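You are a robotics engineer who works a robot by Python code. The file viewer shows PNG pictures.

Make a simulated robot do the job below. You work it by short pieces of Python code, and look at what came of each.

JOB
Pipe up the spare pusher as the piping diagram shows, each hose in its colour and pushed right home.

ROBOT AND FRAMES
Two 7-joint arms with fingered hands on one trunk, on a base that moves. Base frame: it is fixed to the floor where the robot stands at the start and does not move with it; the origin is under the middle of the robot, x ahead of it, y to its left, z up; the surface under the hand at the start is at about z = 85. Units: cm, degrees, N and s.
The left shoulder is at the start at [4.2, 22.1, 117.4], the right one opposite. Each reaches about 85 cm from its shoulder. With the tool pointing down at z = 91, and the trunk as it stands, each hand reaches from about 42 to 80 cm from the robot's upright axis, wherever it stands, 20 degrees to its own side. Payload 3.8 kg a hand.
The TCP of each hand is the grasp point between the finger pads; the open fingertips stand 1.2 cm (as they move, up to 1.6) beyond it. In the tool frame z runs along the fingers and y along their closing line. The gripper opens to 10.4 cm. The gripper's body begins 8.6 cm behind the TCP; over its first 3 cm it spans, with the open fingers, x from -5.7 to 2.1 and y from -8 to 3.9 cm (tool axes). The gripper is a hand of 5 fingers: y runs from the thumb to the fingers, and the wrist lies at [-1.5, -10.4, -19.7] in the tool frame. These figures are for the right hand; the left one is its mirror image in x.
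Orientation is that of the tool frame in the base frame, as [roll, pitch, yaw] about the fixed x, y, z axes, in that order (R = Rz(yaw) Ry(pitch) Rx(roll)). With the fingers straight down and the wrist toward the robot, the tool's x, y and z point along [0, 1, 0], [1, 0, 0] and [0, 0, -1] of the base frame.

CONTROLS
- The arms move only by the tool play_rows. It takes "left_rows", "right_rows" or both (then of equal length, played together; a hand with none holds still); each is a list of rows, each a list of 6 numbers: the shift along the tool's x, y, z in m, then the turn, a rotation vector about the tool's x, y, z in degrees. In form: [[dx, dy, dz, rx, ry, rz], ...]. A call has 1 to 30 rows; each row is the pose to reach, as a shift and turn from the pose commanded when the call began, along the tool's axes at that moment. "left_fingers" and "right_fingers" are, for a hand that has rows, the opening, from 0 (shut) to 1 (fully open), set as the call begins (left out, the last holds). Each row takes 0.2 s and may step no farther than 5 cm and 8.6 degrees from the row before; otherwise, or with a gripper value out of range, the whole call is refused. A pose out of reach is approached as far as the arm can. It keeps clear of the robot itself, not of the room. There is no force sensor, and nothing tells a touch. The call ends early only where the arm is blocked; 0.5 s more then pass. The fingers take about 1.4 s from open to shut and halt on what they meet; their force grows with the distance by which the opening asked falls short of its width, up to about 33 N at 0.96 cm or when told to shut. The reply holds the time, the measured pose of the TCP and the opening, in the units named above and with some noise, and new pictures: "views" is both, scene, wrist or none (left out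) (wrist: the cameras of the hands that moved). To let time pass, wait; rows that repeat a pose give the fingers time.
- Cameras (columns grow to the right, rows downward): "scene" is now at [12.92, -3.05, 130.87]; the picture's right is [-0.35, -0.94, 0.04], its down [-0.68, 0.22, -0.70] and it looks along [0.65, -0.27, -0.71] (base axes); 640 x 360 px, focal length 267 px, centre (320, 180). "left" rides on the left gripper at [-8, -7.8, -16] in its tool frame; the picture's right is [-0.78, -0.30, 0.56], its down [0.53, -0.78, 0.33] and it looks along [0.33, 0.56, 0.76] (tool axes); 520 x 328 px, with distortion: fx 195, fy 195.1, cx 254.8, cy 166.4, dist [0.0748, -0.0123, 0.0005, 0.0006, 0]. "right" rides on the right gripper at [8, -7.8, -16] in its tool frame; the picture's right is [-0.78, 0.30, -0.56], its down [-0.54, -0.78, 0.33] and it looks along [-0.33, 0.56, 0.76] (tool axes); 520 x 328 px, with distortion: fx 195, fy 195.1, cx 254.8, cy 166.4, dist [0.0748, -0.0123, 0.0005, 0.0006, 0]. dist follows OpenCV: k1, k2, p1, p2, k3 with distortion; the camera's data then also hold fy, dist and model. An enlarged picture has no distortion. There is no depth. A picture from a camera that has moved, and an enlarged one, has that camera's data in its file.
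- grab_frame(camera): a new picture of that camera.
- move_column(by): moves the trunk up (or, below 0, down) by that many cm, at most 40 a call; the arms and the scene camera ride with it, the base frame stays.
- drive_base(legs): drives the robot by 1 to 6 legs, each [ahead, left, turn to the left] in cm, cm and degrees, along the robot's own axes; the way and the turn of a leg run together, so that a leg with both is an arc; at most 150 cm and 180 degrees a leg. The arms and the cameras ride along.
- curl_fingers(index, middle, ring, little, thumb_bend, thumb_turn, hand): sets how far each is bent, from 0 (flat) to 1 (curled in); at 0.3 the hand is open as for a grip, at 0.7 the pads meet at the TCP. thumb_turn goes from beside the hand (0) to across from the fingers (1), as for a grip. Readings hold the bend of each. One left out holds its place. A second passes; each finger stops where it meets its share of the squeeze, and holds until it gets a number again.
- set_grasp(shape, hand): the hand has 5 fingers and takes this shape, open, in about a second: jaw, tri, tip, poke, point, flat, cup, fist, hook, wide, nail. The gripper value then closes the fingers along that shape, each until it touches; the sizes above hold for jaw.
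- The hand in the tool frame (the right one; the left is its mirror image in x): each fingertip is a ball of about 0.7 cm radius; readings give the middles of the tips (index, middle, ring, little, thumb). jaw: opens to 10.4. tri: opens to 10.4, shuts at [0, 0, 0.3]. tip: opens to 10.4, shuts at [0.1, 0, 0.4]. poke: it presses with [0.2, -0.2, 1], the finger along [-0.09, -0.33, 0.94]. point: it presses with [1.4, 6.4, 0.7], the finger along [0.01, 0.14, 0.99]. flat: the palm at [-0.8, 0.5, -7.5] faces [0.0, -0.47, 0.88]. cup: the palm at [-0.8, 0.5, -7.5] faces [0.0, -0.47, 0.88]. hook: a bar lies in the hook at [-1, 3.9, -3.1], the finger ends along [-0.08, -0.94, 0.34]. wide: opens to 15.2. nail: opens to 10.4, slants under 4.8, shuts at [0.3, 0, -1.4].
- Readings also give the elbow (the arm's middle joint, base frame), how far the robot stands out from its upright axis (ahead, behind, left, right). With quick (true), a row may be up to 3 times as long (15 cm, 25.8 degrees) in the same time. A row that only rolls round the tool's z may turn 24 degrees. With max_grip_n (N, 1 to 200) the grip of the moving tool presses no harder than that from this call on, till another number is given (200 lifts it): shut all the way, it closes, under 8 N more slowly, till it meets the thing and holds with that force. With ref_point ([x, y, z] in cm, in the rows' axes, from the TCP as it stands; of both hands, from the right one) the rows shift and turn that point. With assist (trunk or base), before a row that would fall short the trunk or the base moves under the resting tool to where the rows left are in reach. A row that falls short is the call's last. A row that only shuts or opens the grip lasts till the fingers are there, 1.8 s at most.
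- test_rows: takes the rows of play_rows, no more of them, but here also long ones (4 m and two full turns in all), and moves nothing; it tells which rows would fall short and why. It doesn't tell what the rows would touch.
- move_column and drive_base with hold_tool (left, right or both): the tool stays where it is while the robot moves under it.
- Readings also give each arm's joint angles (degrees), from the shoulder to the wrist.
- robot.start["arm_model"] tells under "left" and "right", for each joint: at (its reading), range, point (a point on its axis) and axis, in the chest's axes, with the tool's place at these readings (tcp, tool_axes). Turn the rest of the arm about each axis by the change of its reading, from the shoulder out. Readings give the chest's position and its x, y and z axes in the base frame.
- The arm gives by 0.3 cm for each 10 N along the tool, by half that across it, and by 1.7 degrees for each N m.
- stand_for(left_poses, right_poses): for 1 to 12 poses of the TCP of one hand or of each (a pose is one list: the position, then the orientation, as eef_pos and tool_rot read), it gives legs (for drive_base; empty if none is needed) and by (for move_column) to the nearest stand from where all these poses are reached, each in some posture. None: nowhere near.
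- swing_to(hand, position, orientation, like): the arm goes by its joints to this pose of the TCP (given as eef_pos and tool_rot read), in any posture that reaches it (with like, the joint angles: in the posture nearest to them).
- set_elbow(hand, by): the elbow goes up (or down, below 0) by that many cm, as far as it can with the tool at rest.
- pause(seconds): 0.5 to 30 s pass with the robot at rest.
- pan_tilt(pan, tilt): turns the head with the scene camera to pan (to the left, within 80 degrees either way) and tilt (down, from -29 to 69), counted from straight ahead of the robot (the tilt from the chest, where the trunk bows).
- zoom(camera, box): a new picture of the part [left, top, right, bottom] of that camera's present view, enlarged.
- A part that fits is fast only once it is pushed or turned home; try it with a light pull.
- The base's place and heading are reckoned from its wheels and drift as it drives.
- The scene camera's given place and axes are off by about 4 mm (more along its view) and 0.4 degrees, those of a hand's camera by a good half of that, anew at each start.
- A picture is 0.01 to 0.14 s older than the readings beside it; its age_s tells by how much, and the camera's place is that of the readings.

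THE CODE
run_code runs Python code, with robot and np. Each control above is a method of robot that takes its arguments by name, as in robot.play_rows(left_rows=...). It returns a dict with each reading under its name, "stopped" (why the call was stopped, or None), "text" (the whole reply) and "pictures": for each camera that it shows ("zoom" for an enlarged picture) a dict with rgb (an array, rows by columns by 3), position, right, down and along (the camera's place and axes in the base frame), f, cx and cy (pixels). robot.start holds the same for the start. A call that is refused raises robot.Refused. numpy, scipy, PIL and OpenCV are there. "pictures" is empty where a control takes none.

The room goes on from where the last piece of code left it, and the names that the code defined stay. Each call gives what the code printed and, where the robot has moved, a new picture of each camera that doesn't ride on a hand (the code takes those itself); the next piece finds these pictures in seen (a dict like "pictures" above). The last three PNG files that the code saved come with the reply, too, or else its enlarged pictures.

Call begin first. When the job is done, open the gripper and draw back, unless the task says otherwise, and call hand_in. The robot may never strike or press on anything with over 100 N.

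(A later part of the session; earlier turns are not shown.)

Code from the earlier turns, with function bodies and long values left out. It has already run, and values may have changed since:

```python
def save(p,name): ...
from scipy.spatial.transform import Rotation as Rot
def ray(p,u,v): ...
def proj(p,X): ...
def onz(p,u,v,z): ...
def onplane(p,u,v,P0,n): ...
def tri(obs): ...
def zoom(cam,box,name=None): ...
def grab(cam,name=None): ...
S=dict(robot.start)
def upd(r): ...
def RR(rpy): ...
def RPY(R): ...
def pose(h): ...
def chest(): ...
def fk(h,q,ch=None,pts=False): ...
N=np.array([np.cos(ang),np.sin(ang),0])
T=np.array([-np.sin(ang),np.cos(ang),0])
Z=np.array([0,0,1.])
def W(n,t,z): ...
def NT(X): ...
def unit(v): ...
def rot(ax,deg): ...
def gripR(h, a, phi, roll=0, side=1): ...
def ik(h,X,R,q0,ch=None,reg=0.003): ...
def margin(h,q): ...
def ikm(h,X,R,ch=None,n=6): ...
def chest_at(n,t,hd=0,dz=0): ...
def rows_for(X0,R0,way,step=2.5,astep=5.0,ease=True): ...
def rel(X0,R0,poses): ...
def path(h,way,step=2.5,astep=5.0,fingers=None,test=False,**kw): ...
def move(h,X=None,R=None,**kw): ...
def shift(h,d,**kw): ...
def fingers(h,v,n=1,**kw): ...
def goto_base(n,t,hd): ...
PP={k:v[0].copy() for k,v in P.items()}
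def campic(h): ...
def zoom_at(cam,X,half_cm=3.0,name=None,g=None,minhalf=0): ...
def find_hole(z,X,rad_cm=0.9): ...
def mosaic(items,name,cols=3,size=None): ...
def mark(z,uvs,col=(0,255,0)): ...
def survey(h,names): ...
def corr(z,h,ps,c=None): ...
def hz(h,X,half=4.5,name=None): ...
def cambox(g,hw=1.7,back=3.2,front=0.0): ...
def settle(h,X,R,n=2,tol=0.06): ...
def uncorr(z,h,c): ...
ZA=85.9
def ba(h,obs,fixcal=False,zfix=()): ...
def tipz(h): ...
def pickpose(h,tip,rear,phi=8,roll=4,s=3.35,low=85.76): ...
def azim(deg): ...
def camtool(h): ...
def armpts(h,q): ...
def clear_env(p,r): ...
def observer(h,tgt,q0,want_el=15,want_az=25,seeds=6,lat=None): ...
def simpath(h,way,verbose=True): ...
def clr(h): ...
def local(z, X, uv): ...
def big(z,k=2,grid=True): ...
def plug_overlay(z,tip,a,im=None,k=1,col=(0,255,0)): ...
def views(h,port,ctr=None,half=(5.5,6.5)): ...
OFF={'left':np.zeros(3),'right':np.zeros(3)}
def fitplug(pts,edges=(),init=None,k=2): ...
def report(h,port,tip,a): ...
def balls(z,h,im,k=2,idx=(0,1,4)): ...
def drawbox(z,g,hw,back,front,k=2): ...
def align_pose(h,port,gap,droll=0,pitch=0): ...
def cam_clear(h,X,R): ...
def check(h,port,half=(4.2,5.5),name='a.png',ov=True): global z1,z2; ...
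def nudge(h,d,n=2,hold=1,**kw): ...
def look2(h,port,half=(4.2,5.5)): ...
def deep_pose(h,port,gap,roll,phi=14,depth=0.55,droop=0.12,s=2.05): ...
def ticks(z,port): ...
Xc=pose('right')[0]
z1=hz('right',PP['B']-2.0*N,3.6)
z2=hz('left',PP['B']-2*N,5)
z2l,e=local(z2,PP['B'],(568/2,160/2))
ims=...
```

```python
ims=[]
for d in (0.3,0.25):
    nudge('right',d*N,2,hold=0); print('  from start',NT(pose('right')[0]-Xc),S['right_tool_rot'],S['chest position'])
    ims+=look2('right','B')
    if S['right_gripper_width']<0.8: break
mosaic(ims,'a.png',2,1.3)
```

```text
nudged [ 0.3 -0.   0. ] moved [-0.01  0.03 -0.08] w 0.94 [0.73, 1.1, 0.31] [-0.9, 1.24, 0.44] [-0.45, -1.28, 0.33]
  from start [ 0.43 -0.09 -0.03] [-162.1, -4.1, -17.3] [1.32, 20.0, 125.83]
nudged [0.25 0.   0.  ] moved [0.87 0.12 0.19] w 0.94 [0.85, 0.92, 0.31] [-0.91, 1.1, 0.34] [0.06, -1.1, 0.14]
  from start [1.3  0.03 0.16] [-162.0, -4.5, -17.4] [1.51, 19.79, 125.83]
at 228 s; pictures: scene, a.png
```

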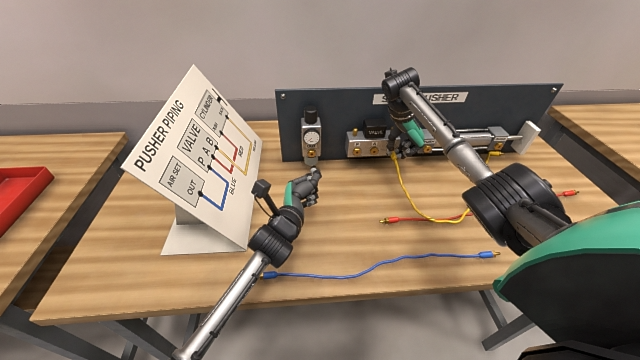

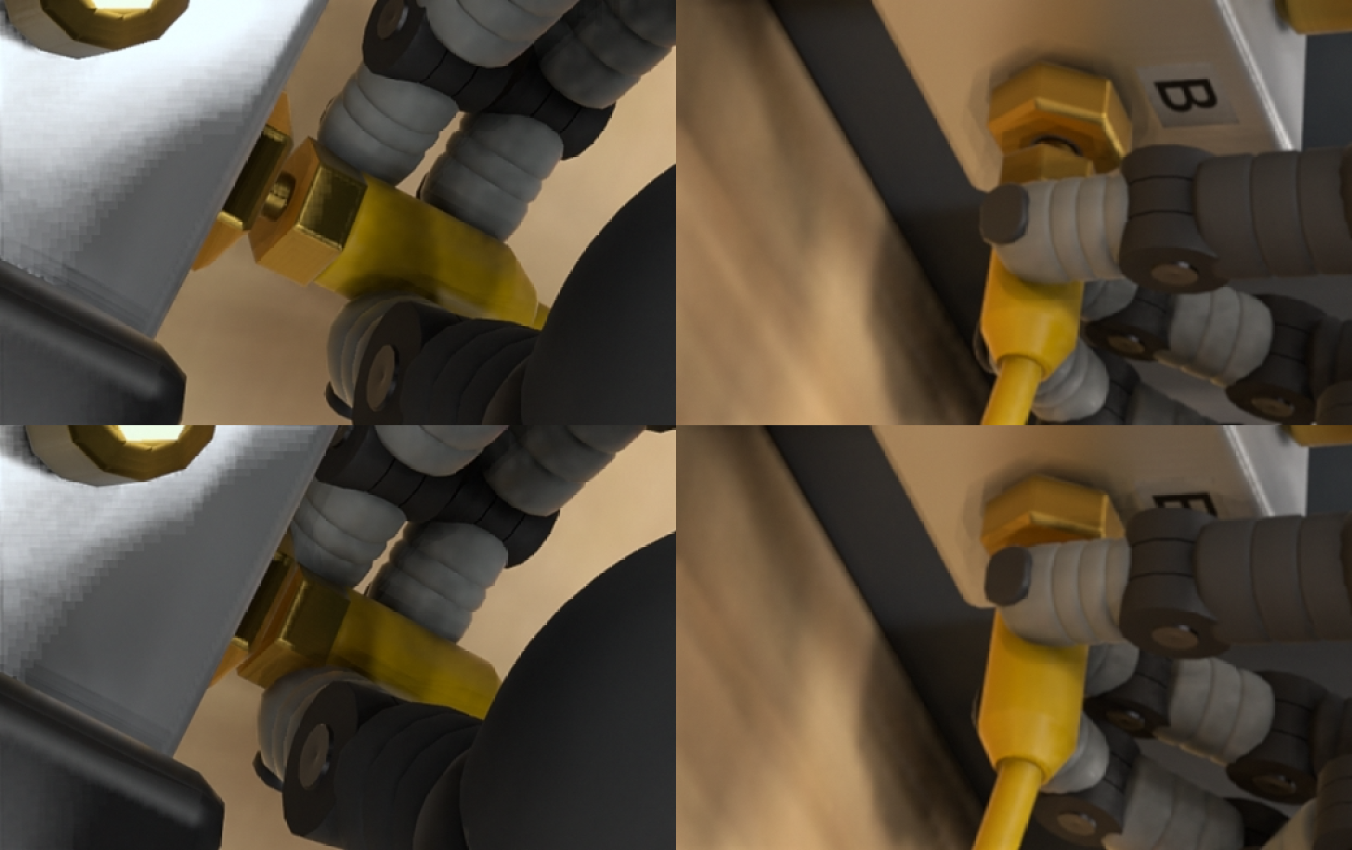

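```python
ims=[]
nudge('right',-0.8*N,2,hold=0); print('  from start',NT(pose('right')[0]-Xc),S['chest position'])
ims+=look2('right','B')
fingers('right',0.25,n=1); print(NT(pose('right')[0]))
X,R=pose('right')
move('right',W(63.3,-6.4,93.5),gripR('right',N,14,18),step=0.6,astep=3)
ims+=look2('right','B',(3,5))
mosaic(ims,'a.png',2,1.3)
```

```text
nudged [-0.8 -0.  -0. ] moved [-0.17  0.04 -0.16] w 0.94 [0.85, 0.92, 0.31] [-0.91, 1.1, 0.34] [0.18, -1.12, 0.26]
  from start [1.13 0.07 0.  ] [1.83, 19.72, 125.83]
w 2.51 [[0.82, 2.03, 0.41], [-0.91, 2.05, 0.44], [-2.52, -0.57, -5.82], [-3.7, -0.78, -6.45], [0.03, -2.04, 0.27]]
[65.24 -6.59 92.66]
right at [63.28 -6.54 93.7 ] err 0.25 cm 0.3 deg q [  33.   44.  -14.   82.   24. -101.  116.] w 2.51
at 232 s; pictures: scene, a.png
```

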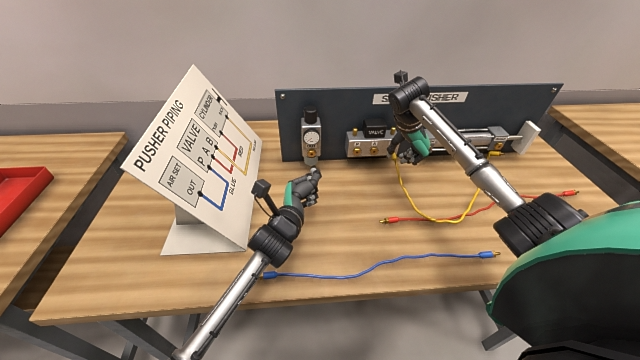

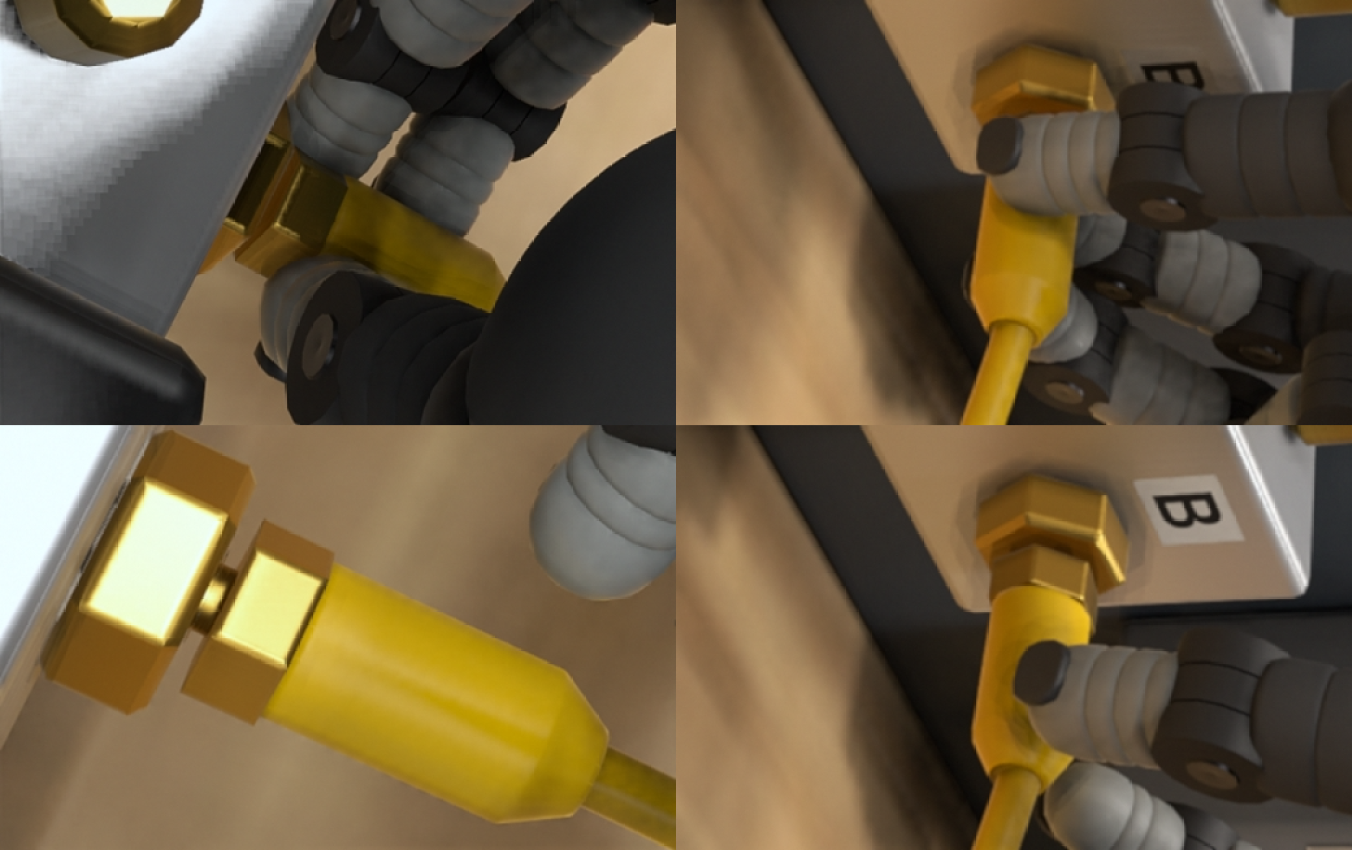

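```python
def gapview(h,port):
    z=hz(h,PP[port]-0.6*N,2.6); return z
g0=gapview('right','B')
Xd,Rd=deep_pose('right','B',0.25,18,phi=7,depth=-0.3,droop=0.0,s=1.9); print(NT(Xd),cam_clear('right',Xd+1.0*N,Rd))
move('right',Xd,Rd,step=0.4,astep=3)
settle('right',Xd,Rd,n=2)
fingers('right',0,max_grip_n=17,n=2); Xc=pose('right')[0]; print(NT(Xc),S['chest position'])
ims=look2('right','B')
nudge('right',-0.8*N,3,hold=0); print('  from start',NT(pose('right')[0]-Xc),S['right_tool_rot'],S['chest position'])
ims+=look2('right','B')
nudge('right',0.8*N,2,hold=0); print('  from start',NT(pose('right')[0]-Xc))
mosaic(ims,'a.png',2,1.3)
```

```text
[64.83 -6.62 92.77] cam max n 74.0 min z 110.6
right at [64.95 -6.45 92.81] err 0.21 cm 0.2 deg q [  42.   40.  -18.   68.   23. -102.  108.] w 2.51
settled [64.75 -6.82 92.86] [-0.08 -0.2   0.09] 0.33
w 0.77 [[1.05, 0.87, 0.56], [-0.81, 0.88, 0.31], [-2.49, -0.67, -5.78], [-3.57, -0.76, -6.4], [0.1, -1.63, 0.32]]
[64.72 -6.86 92.85] [1.53, 19.9, 125.8]
nudged [-0.8 -0.  -0. ] moved [-0.49  0.19 -0.07] w 0.61 [0.95, 1.05, 0.46] [-0.88, 0.51, 0.23] [0.42, -1.44, 0.27]
  from start [-0.49  0.19 -0.07] [-162.0, -6.6, -17.8] [1.8, 19.79, 125.8]
nudged [0.8 0.  0. ] moved [ 0.1  -0.11 -0.08] w 0.5 [1.0, 1.01, 0.52] [-0.88, 0.51, 0.23] [0.42, -1.44, 0.27]
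  from start [-0.39  0.08 -0.15]
at 237 s; pictures: scene, a.png
```

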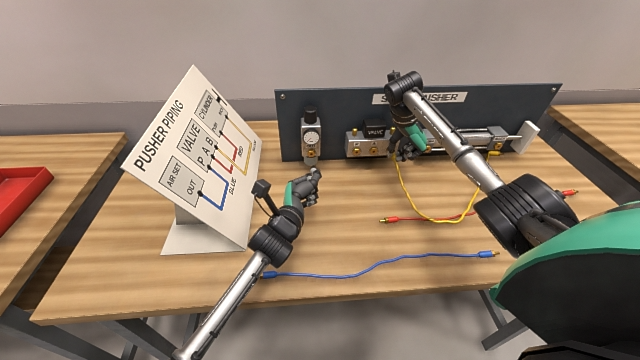

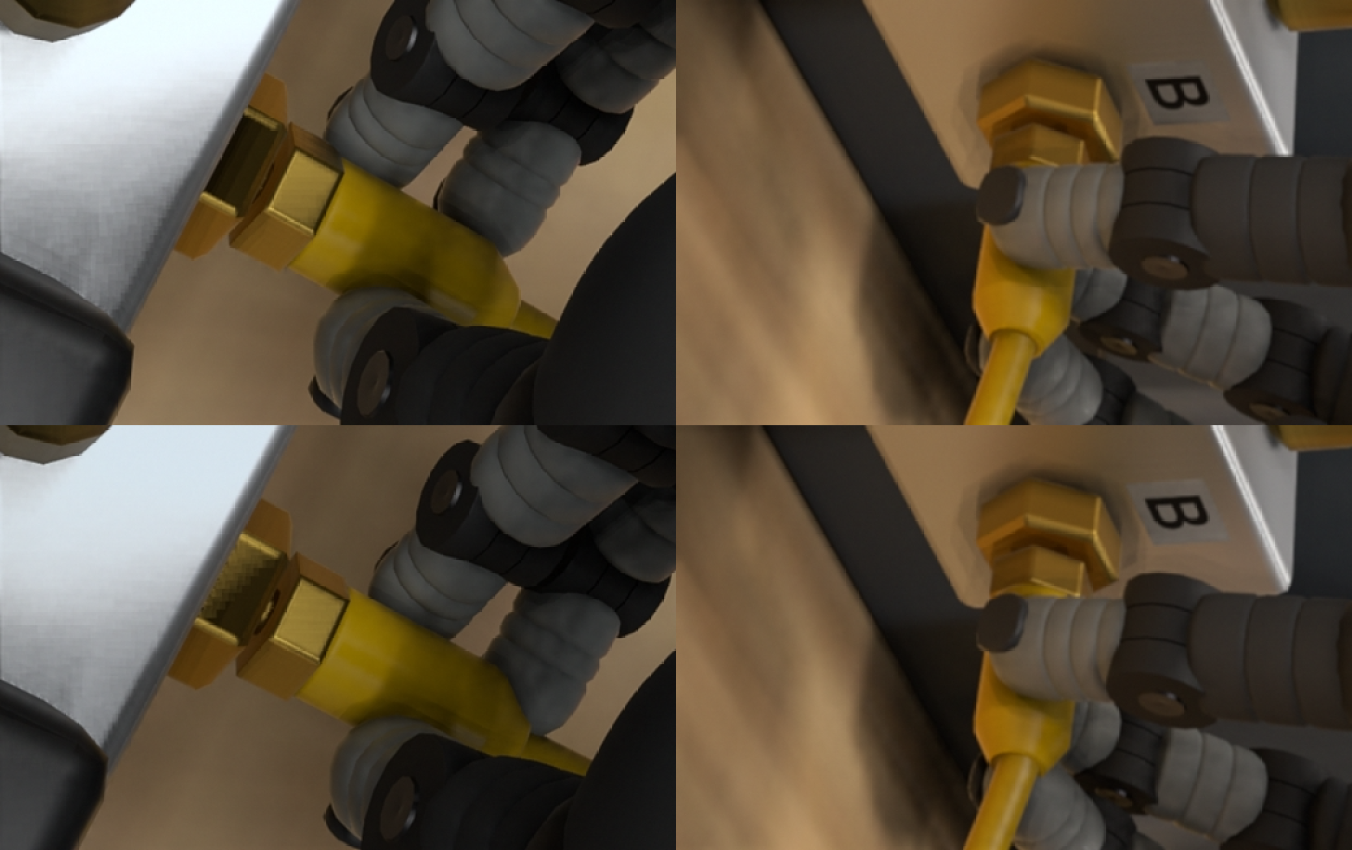

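```python
nudge('right',0.8*N,3,hold=0); print('  from start',NT(pose('right')[0]-Xc),S['chest position'])
ims=look2('right','B')
nudge('right',-0.9*N,2,hold=0)
fingers('right',0.25,n=1); print(NT(pose('right')[0]))
move('right',W(63.3,-6.5,93.6),gripR('right',N,14,18),step=0.6,astep=3)
g1=gapview('right','B')
mosaic(ims+[g0,g1],'a.png',2,1.3)
```

```text
nudged [0.8 0.  0. ] moved [ 0.17 -0.14  0.01] w 0.5 [0.88, 0.92, 0.4] [-0.88, 0.51, 0.23] [0.38, -1.39, 0.27]
  from start [-0.21 -0.06 -0.14] [1.09, 19.88, 125.71]
nudged [-0.9  0.  -0. ] moved [-0.06  0.03  0.01] w 0.45 [0.97, 1.04, 0.49] [-0.88, 0.51, 0.23] [0.38, -1.39, 0.27]
w 2.71 [[0.85, 2.04, 0.41], [-0.81, 2.08, 0.41], [-2.49, -0.63, -5.58], [-3.63, -0.75, -6.2], [-0.01, -2.18, 0.34]]
[64.54 -6.72 92.8 ]
right at [63.39 -6.57 93.65] err 0.13 cm 0.2 deg q [  33.   43.  -14.   82.   23. -101.  115.] w 2.69
at 241 s; pictures: scene, a.png
```

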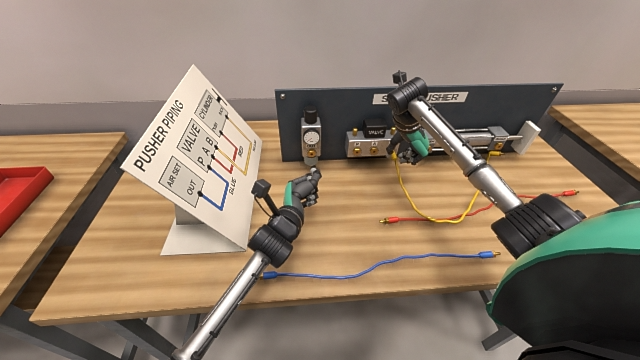

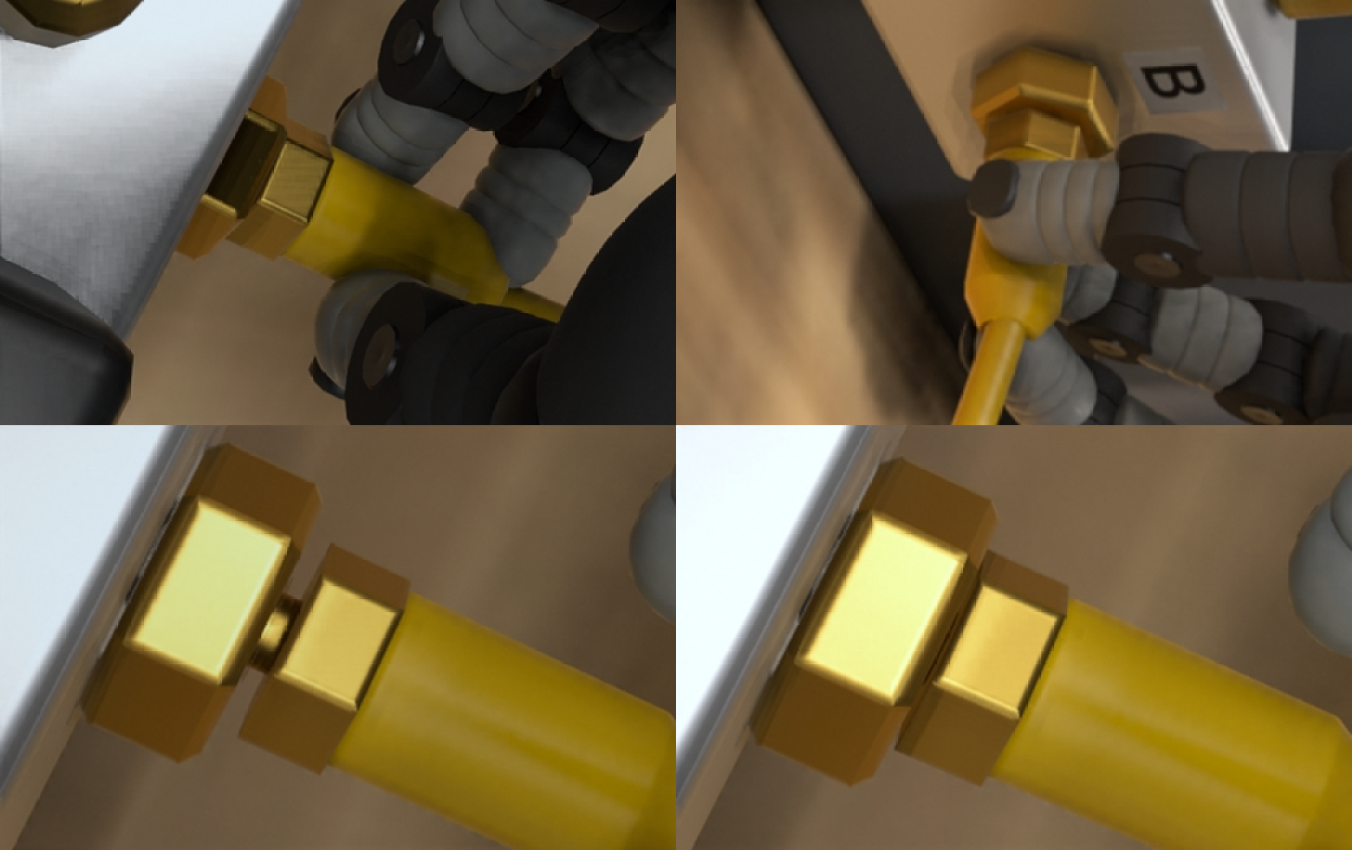

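```python
def push_home(h,port,gap,roll=18,push=1.25,F=17,phi=6,s=2.5):
    Xd,Rd=deep_pose(h,port,gap,roll,phi=phi,depth=-0.28,droop=0.0,s=s); print(NT(Xd),cam_clear(h,Xd+(push)*N,Rd))
    move(h,Xd,Rd,step=0.5,astep=3)
    settle(h,Xd,Rd,n=2)
    fingers(h,0,max_grip_n=F,n=2); Xc=pose(h)[0]; print('closed',NT(Xc-Xd))
    nudge(h,push*N,5,hold=0); d=NT(pose(h)[0]-Xd); print('  from start',d,'deficit',(push-d[0]).round(2))
    return Xd,d
Xd,d=push_home('right','B',0.04)
ims=look2('right','B')
nudge('right',-(1.25-d[0])*N,2,hold=0)
fingers('right',0.25,n=1)
move('right',W(63.3,-6.5,93.6),gripR('right',N,14,18),step=0.6,astep=3)
g2=gapview('right','B')
mosaic(ims+[g1,g2],'a.png',2,1.3)
```

```text
[64.45 -6.61 92.75] cam max n 74.2 min z 110.5
right at [64.42 -6.52 92.51] err 0.26 cm 0.2 deg q [  42.   40.  -18.   68.   23. -103.  108.] w 2.69
settled [64.4  -6.61 92.77] [-0.04 -0.    0.02] 0.22
w 0.83 [[0.94, 1.19, 0.5], [-0.87, 0.84, 0.27], [-2.53, -0.71, -6.03], [-3.57, -0.72, -6.6], [0.0, -1.28, 0.31]]
closed [-0.08 -0.03  0.03]
nudged [ 1.25 -0.    0.  ] moved [ 0.27 -0.16  0.  ] w 0.59 [0.88, 1.08, 0.49] [-0.96, 0.69, 0.29] [-0.18, -1.27, 0.3]
  from start [ 0.2  -0.19  0.03] deficit 1.05
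nudged [-1.05  0.   -0.  ] moved [-0.    0.16  0.13] w 0.61 [1.09, 1.13, 0.43] [-0.96, 0.66, 0.27] [-0.12, -1.36, 0.26]
w 2.51 [[0.73, 2.01, 0.28], [-0.85, 1.98, 0.4], [-2.54, -0.73, -5.42], [-3.57, -0.86, -6.27], [-0.02, -2.15, 0.36]]
right at [63.28 -6.53 93.62] err 0.05 cm 0.4 deg q [  34.   44.  -15.   81.   24. -101.  116.] w 2.51
at 249 s; pictures: scene, a.png
```

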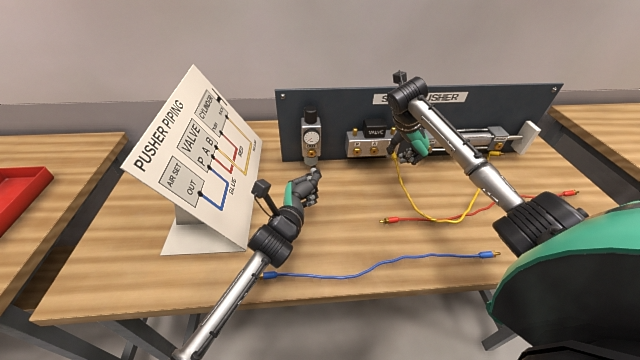

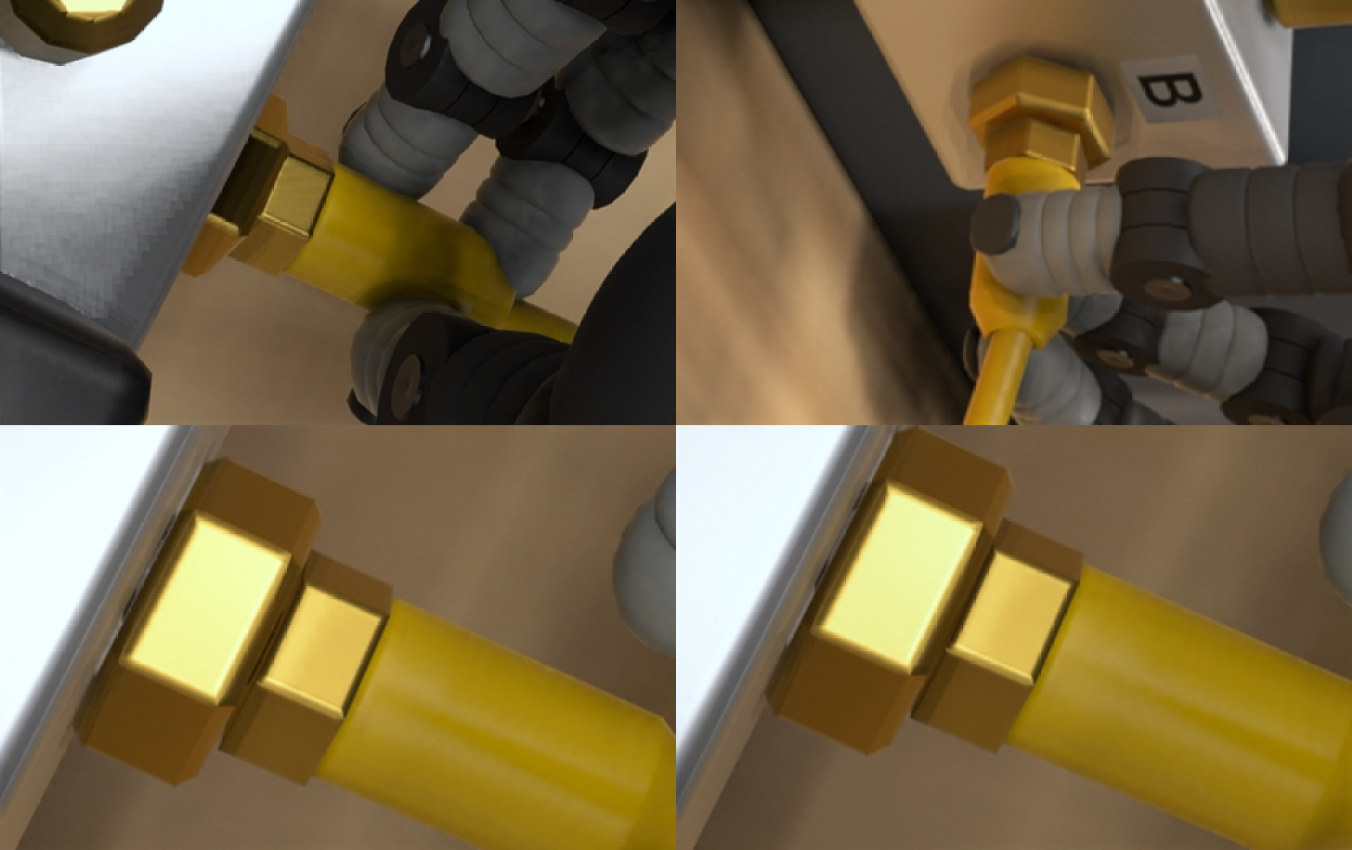

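```python
fingers('right',0.29)
path('right',[(W(61,-6,99),gripR('right',N,14,18)),(W(55,-5,100),gripR('right',azim(40),8,8)),(W(48,-4,96),gripR('right',T,5,0))],step=2,astep=6)
print(NT(S['right_elbow']),clr('right'))
za=hz('right',W(47.2,-2,ZA),4.5,'a.png'); grab('right','b.png')
```

```text
w 2.81 [[0.76, 2.22, 0.37], [-0.79, 2.17, 0.41], [-2.54, -0.73, -5.42], [-3.57, -0.86, -6.27], [0.06, -2.28, 0.37]]
right at [48.02 -4.22 95.9 ] err 0.24 cm 0.3 deg q [-33.  59.  29. 128.  42. -65.  45.] w 2.84
[ 10.77 -26.27 112.76] [ 8.  13.  19.5 24.1 23.7 26.5 25.3 25.7 26.1 33.8]
at 254 s; pictures: scene, a.png, b.png
```

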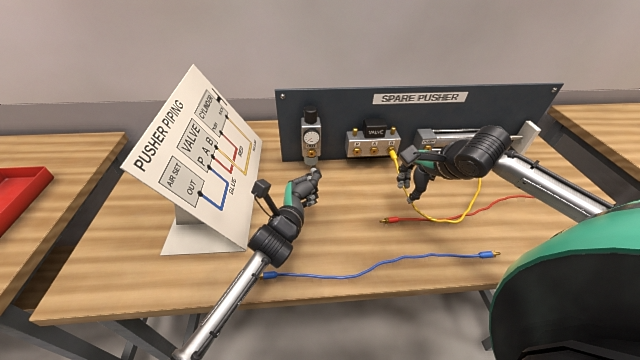

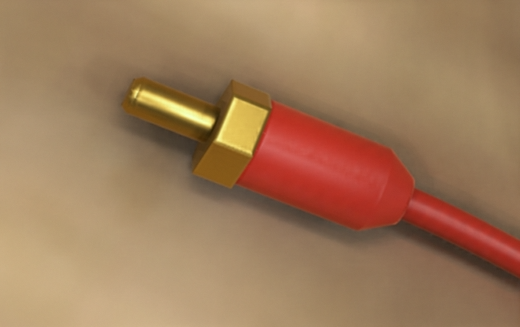

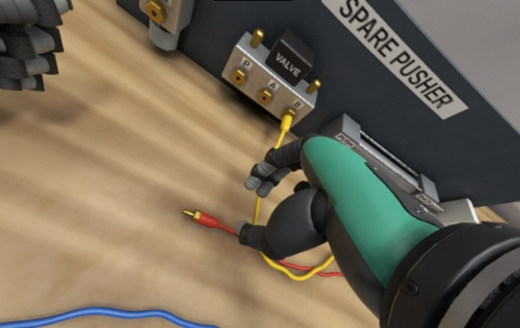

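```python
upd(robot.set_elbow(hand='right',by=-9)); print(NT(S['right_elbow']),S['right_joint angles'])
tip=onz(za,130,96,ZA); rear=onz(za,407,203,ZA); print(NT(tip),NT(rear),np.linalg.norm(tip-rear))
def pick(h,tip,rear,phi=1,roll=2.5,s=3.25,low=85.68,F=14):
    Xg,Rg,ag=pickpose(h,tip,rear,phi,roll,s,low)
    move(h,Xg+2.5*Z,Rg,step=1.5,fingers=0.29)
    move(h,Xg+0.6*Z,Rg,step=0.8)
    settle(h,Xg+0.6*Z,Rg,n=1)
    nudge(h,-0.6*Z,2,hold=0); print(NT(pose(h)[0]-Xg),tipz(h),'elbow',NT(S[h+'_elbow']))
    i1=hz(h,Xg,5)
    fingers(h,0,max_grip_n=6,n=1); fingers(h,0,max_grip_n=F,n=1); print(NT(pose(h)[0]-Xg),tipz(h))
    i2=hz(h,Xg,5)
    return [i1,i2]
ims=pick('right',tip,rear)
mosaic(ims,'a.png',2,1.2)
```

```text
[  9.14 -19.3  103.84] [-17.4, 37.7, 25.2, 127.9, 34.3, -78.5, 27.3]
[47.44  0.53 85.9 ] [47.85 -4.53 85.9 ] 5.0782297434990245
tip heights [85.73 85.68 85.73]
right at [47.43 -2.68 88.63] err 0.28 cm 0.3 deg q [-22.  34.  17. 124.  24. -66.  24.] w 2.84
right at [47.75 -2.58 86.55] err 0.17 cm 0.3 deg q [-21.  33.  15. 121.  22. -63.  24.] w 2.84
settled [47.8  -2.61 86.76] [0.1  0.1  0.11] 0.32
nudged [ 0.   0.  -0.6] moved [-0.11 -0.12 -0.48] w 2.86 [0.76, 2.22, 0.37] [-0.79, 2.17, 0.41] [0.06, -2.28, 0.37]
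[-0.01 -0.03  0.23] [86.02 85.95 85.82] elbow [  6.44 -17.94 102.48]
w 0.65 [[0.88, 0.93, 0.45], [-0.89, 0.89, 0.38], [-2.5, -0.67, -5.84], [-3.58, -0.7, -6.37], [-0.04, -1.66, 0.37]]
w 0.58 [[0.88, 0.74, 0.38], [-0.89, 0.89, 0.38], [-2.43, -0.56, -6.23], [-3.61, -0.79, -6.88], [0.09, -1.56, 0.42]]
[-0.03  0.    0.26] [85.98 85.95 85.82]
at 261 s; pictures: scene, a.png
```

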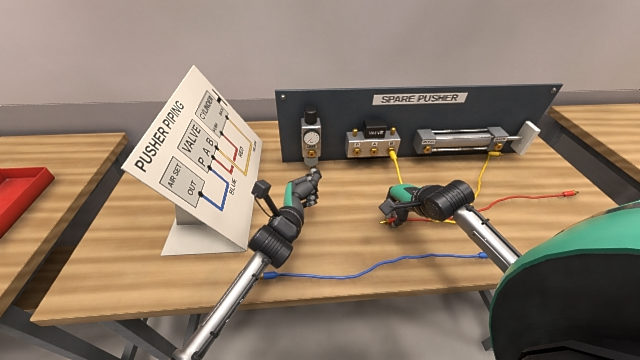

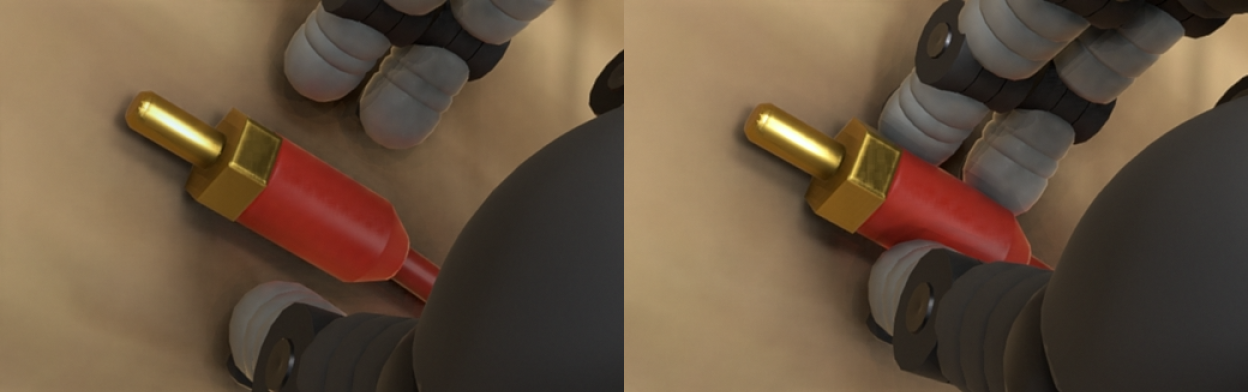

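```python
shift('right',4*Z+0.5*T,step=1.0)
way=[(W(52,1,93),gripR('right',azim(55),4,4)),(W(56,0.5,94),gripR('right',azim(25),4,10))]
path('right',way,step=1.5,astep=5); print(NT(S['right_elbow']))
if S['right_joint angles'][5]<-105 or S['right_joint angles'][0]<5: 
    upd(robot.set_elbow(hand='right',by=4 if S['right_joint angles'][5]<-105 else -4)); print(NT(S['right_elbow']),S['right_joint angles'])
Ri=gripR('right',N,3,15)
print(path('right',[(W(61,-1.6,93),Ri),(W(66,-1.6,93),Ri)],test=True)[:150])
move('right',W(61,-1.6,93),Ri,step=1.2,astep=4); print(NT(S['right_elbow']))
X,R=pose('right')
z1,z2=views('right','A',X+R@np.array([1.5,0,.3]),(4.2,5.5))
mosaic([big(z1)],'a.png',1); mosaic([big(z2)],'b.png',1)
```

```text
right at [47.67 -2.16 90.06] err 0.25 cm 0.1 deg q [-20.  35.  17. 126.  24. -68.  25.] w 0.55
right at [56.27  0.65 94.05] err 0.31 cm 0.5 deg q [  24.   18.    2.   99.  -10. -112.   74.] w 0.54
[ 22.49  -4.13 100.84]
[ 24.58 -11.28 104.51] [25.5, 35.5, -12.1, 99.3, 11.3, -112.0, 91.1]
every row is in reach
right fingertips at the last pose, as now bent (base frame): [[63.6, -20.3, 92.5], [61.9, -19.9, 92.4], [59.9, -19.8, 99.4], [58
right at [60.94 -1.82 92.86] err 0.27 cm 0.3 deg q [  37.   28.   -8.   77.    7. -114.  104.] w 0.55
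[ 28.16  -6.78 105.94]
observer offset [-0.04  0.15 -0.39]
at 268 s; pictures: scene, a.png, b.png
```

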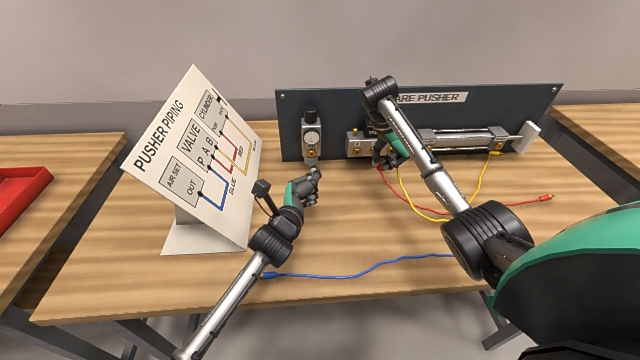

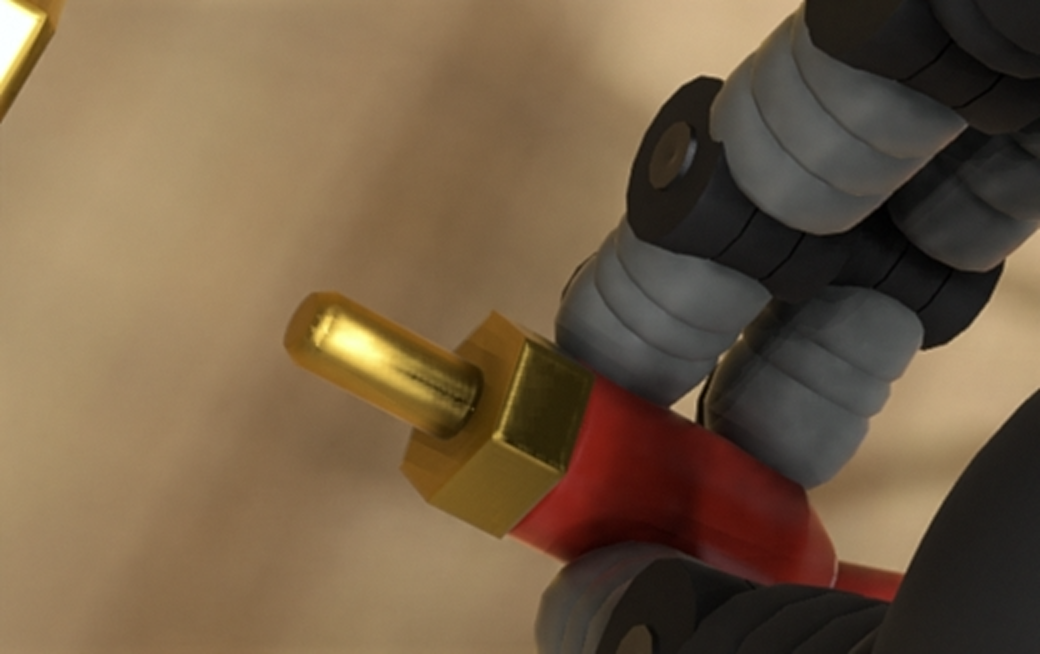

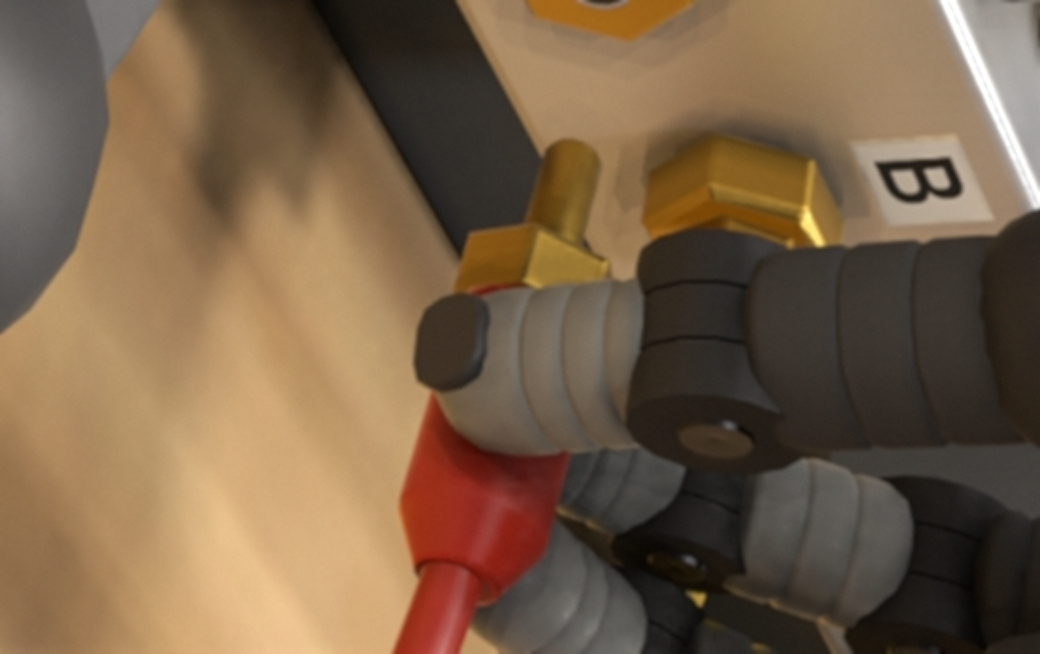

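```python
tip,a=fitplug([(z1,(303,326),0),(z1,(450,400),1.45),(z2,(573,158),0),(z2,(455,583),5.1)],[(z1,(690,419),.74),(z1,(790,478),.74),(z1,(540,551),.74),(z2,(420,440),.74),(z2,(563,475),.74)],init=(X+R@np.array([3.3,0,.6]),N))
report('right','A',tip,a)
mosaic([plug_overlay(z1,tip,a,k=2),plug_overlay(z2,tip,a,k=2)],'a.png',2,0.7)
for pt in (0,2,4):
    Xa,Ra=align_pose('right','A',0.7,droll=4,pitch=pt)
    print(pt,NT(Xa),NT(Ra[:,2]),cam_clear('right',Xa+1.7*N,Ra),'wrist',NT(Xa+1.7*N+Ra@np.array([-1.5,-10.4,-19.7])),ik('right',Xa+1.7*N,Ra,np.array(S['right_joint angles'])))
```

```text
res max 0.044
tip-port (n,t,z) [-2.76  0.35  0.27] yaw 1.6 pitch 5.5 | in tool [ 3.3  -0.72  0.45] [ 1.   -0.05 -0.03]
0 [63.01 -2.11 92.86] [-0.03  0.32 -0.95] cam max n 76.0 min z 109.5 wrist [ 64.35   1.4  114.91] (array([  51.24,   26.25,   -9.71,   54.33,    7.18, -108.74,   99.1 ]), np.float64(0.0018802193288759135))
2 [63.   -2.1  92.75] [ 0.    0.32 -0.95] cam max n 75.4 min z 109.7 wrist [ 63.58   1.4  114.77] (array([  48.9 ,   26.66,   -9.05,   57.85,    7.39, -108.24,  100.26]), np.float64(0.0014786179658784922))
4 [62.99 -2.09 92.63] [ 0.04  0.33 -0.94] cam max n 74.7 min z 109.9 wrist [ 62.81   1.4  114.6 ] (array([  46.69,   27.  ,   -8.41,   61.08,    7.51, -107.58,  101.4 ]), np.float64(0.0011552170646324921))
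at 268 s; pictures: a.png
```

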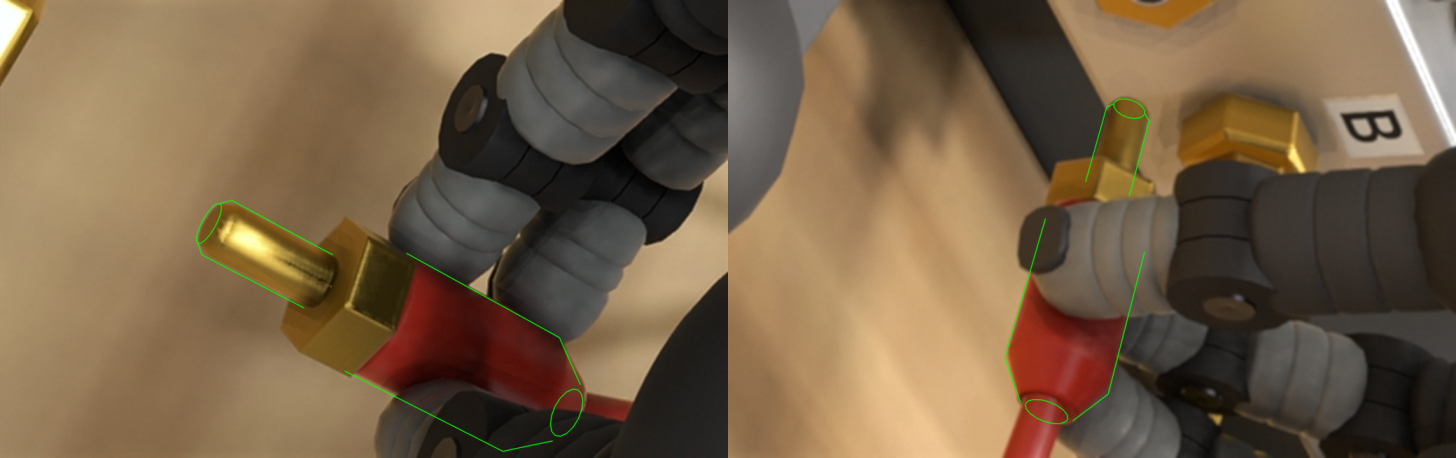

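```python
Xa,Ra=align_pose('right','A',0.65,droll=4,pitch=2)
Xb,_=align_pose('right','A',1.7,droll=4,pitch=2)
path('right',[(Xb,Ra),(Xa,Ra)],step=0.7,astep=3)
settle('right',Xa,Ra,n=1)
check('right','A')
```

```text
right at [63.1  -2.   92.99] err 0.27 cm 0.3 deg q [  45.   27.   -8.   65.    8. -112.  101.] w 0.55
settled [63.08 -1.92 92.69] [ 0.03  0.18 -0.06] 0.17
observer offset [-0.04  0.15 -0.39]
tip-port (n,t,z) [-0.62  0.19 -0.06] yaw -0.0 pitch 1.9 | in tool [ 3.3  -0.72  0.45] [ 1.   -0.05 -0.03]
at 270 s; pictures: scene, a.png, b.png
```

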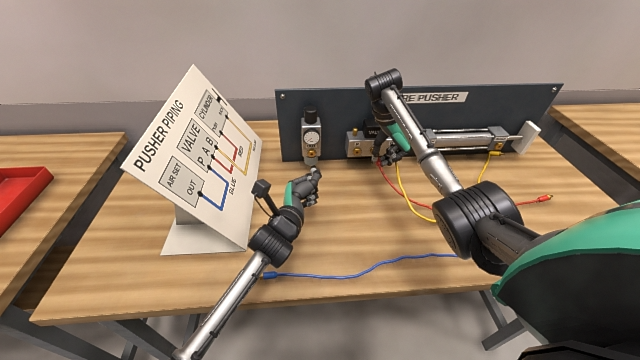

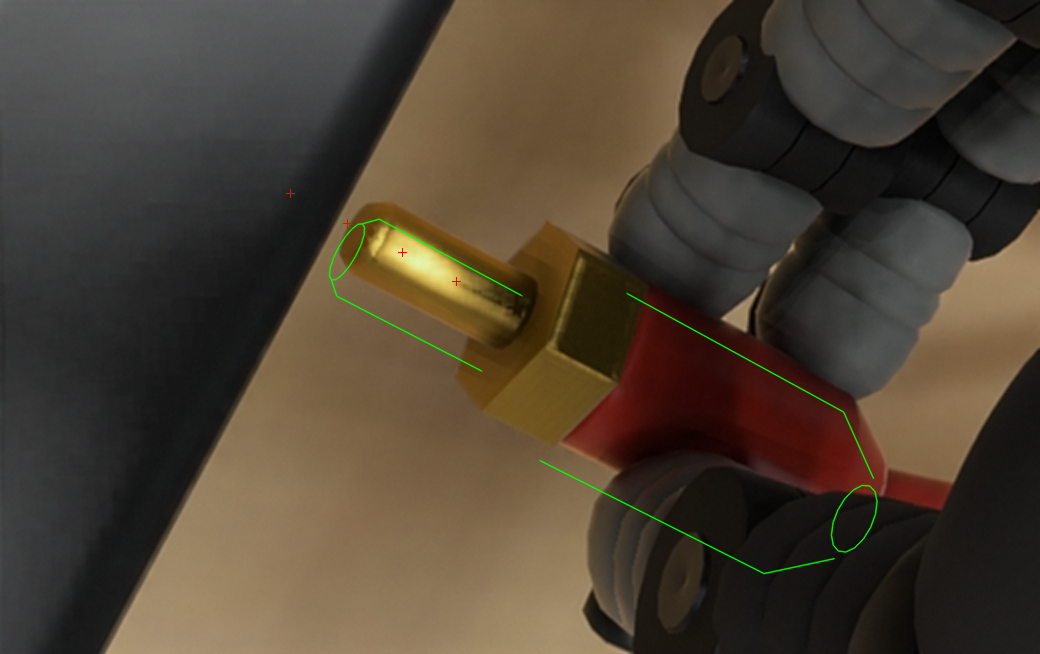

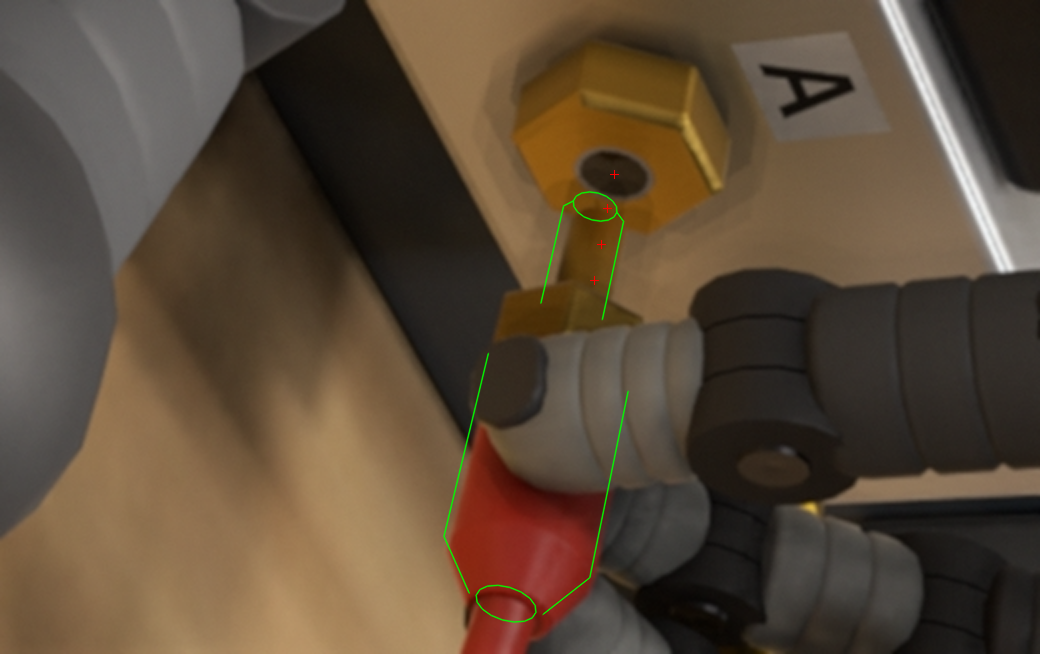

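```python
NOM={}
r=upd(robot.play_rows(right_rows=[[0]*6],left_rows=[[0]*6],views='wrist'))
for h in('right','left'):
    p=r['pictures'][h]; X,R=pose(h); NOM[h]=[R.T@(p['position']-X),R.T@p['right'],R.T@p['down'],R.T@p['along']]; print(h,np.round(NOM[h][0],3),np.round(NOM[h][3],4),np.round(camtool(h)[3],4))
AVG={}
def avg(n=4):
    L={'left':[],'right':[]}
    for i in range(n):
        upd(robot.play_rows(right_rows=[[0]*6]))
        for h in L: L[h].append(pose(h))
    for h in L:
        Xs=np.array([l[0] for l in L[h]]); Rm=Rot.from_matrix([l[1] for l in L[h]]).mean().as_matrix()
        S[h+'_eef_pos']=Xs.mean(0); S[h+'_tool_rot']=RPY(Rm); AVG[h]=Xs
avg(4); print([NT(x) for x in AVG['right']])
```

```text
right [  8.02  -7.77 -16.16] [-0.33  0.56  0.76] [-0.34  0.55  0.76]
left [ -8.11  -7.78 -15.94] [0.33 0.56 0.76] [0.33 0.55 0.76]
[array([63.08, -1.94, 92.71]), array([63.08, -1.94, 92.72]), array([63.08, -1.94, 92.72]), array([63.08, -1.94, 92.72])]
at 272 s; pictures: scene
```

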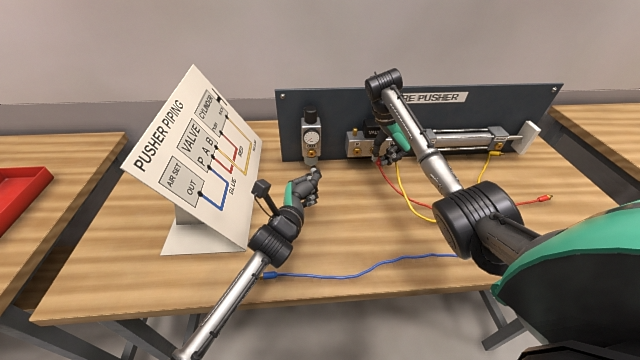

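```python
def cpose(h):
    g=grab(h); c,cr,cd,ca=camtool(h)
    Rc=np.column_stack([g['right'],g['down'],g['along']]); Rt=np.column_stack([cr,cd,ca])
    R=Rot.from_matrix(Rc@Rt.T).as_matrix()
    return g['position']-R@c,R
X,R=cpose('right'); print(NT(X),'cmd',NT(Xa),'read',NT(pose('right')[0]),np.degrees(Rot.from_matrix(R@Ra.T).as_rotvec()))
tip,a=fitplug([(z1,(358,234),0),(z1,(506,308),1.45),(z2,(602,220),0),(z2,(503,618),5.1)],[(z1,(740,331),.74),(z1,(840,388),.74),(z1,(595,459),.74),(z2,(465,470),.74),(z2,(604,510),.74)],init=(X+R@np.array([3.3,0,.6]),N))
report('right','A',tip,a)
```

```text
[63.19 -2.05 92.81] cmd [63.05 -2.1  92.75] read [63.08 -1.94 92.72] [-0.18 -0.16  0.16]
res max 0.045
tip-port (n,t,z) [-0.62  0.   -0.06] yaw 0.1 pitch 3.1 | in tool [ 3.31 -0.55  0.43] [ 1.   -0.06 -0.05]
at 272 s; pictures: none, as the robot has not moved
```

```python
ims=[]
nudge('right',0.85*N+0.04*Z,4,hold=0); ims+=look2('right','A'); print(NT(cpose('right')[0]))
nudge('right',0.55*N,3,hold=0); ims+=look2('right','A'); print(NT(cpose('right')[0]))
mosaic(ims,'a.png',2,1.3)
```

```text
nudged [0.85 0.   0.04] moved [ 0.51 -0.2   0.08] w 0.56 [0.78, 0.8, 0.38] [-0.84, 0.93, 0.42] [-0.12, -1.57, 0.33]
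[63.8  -2.27 92.85]
nudged [0.55 0.   0.  ] moved [ 0.36 -0.06 -0.09] w 0.55 [0.78, 0.8, 0.38] [-0.96, 0.86, 0.36] [-0.25, -1.43, 0.3]
[63.95 -2.21 92.77]
at 273 s; pictures: scene, a.png
```

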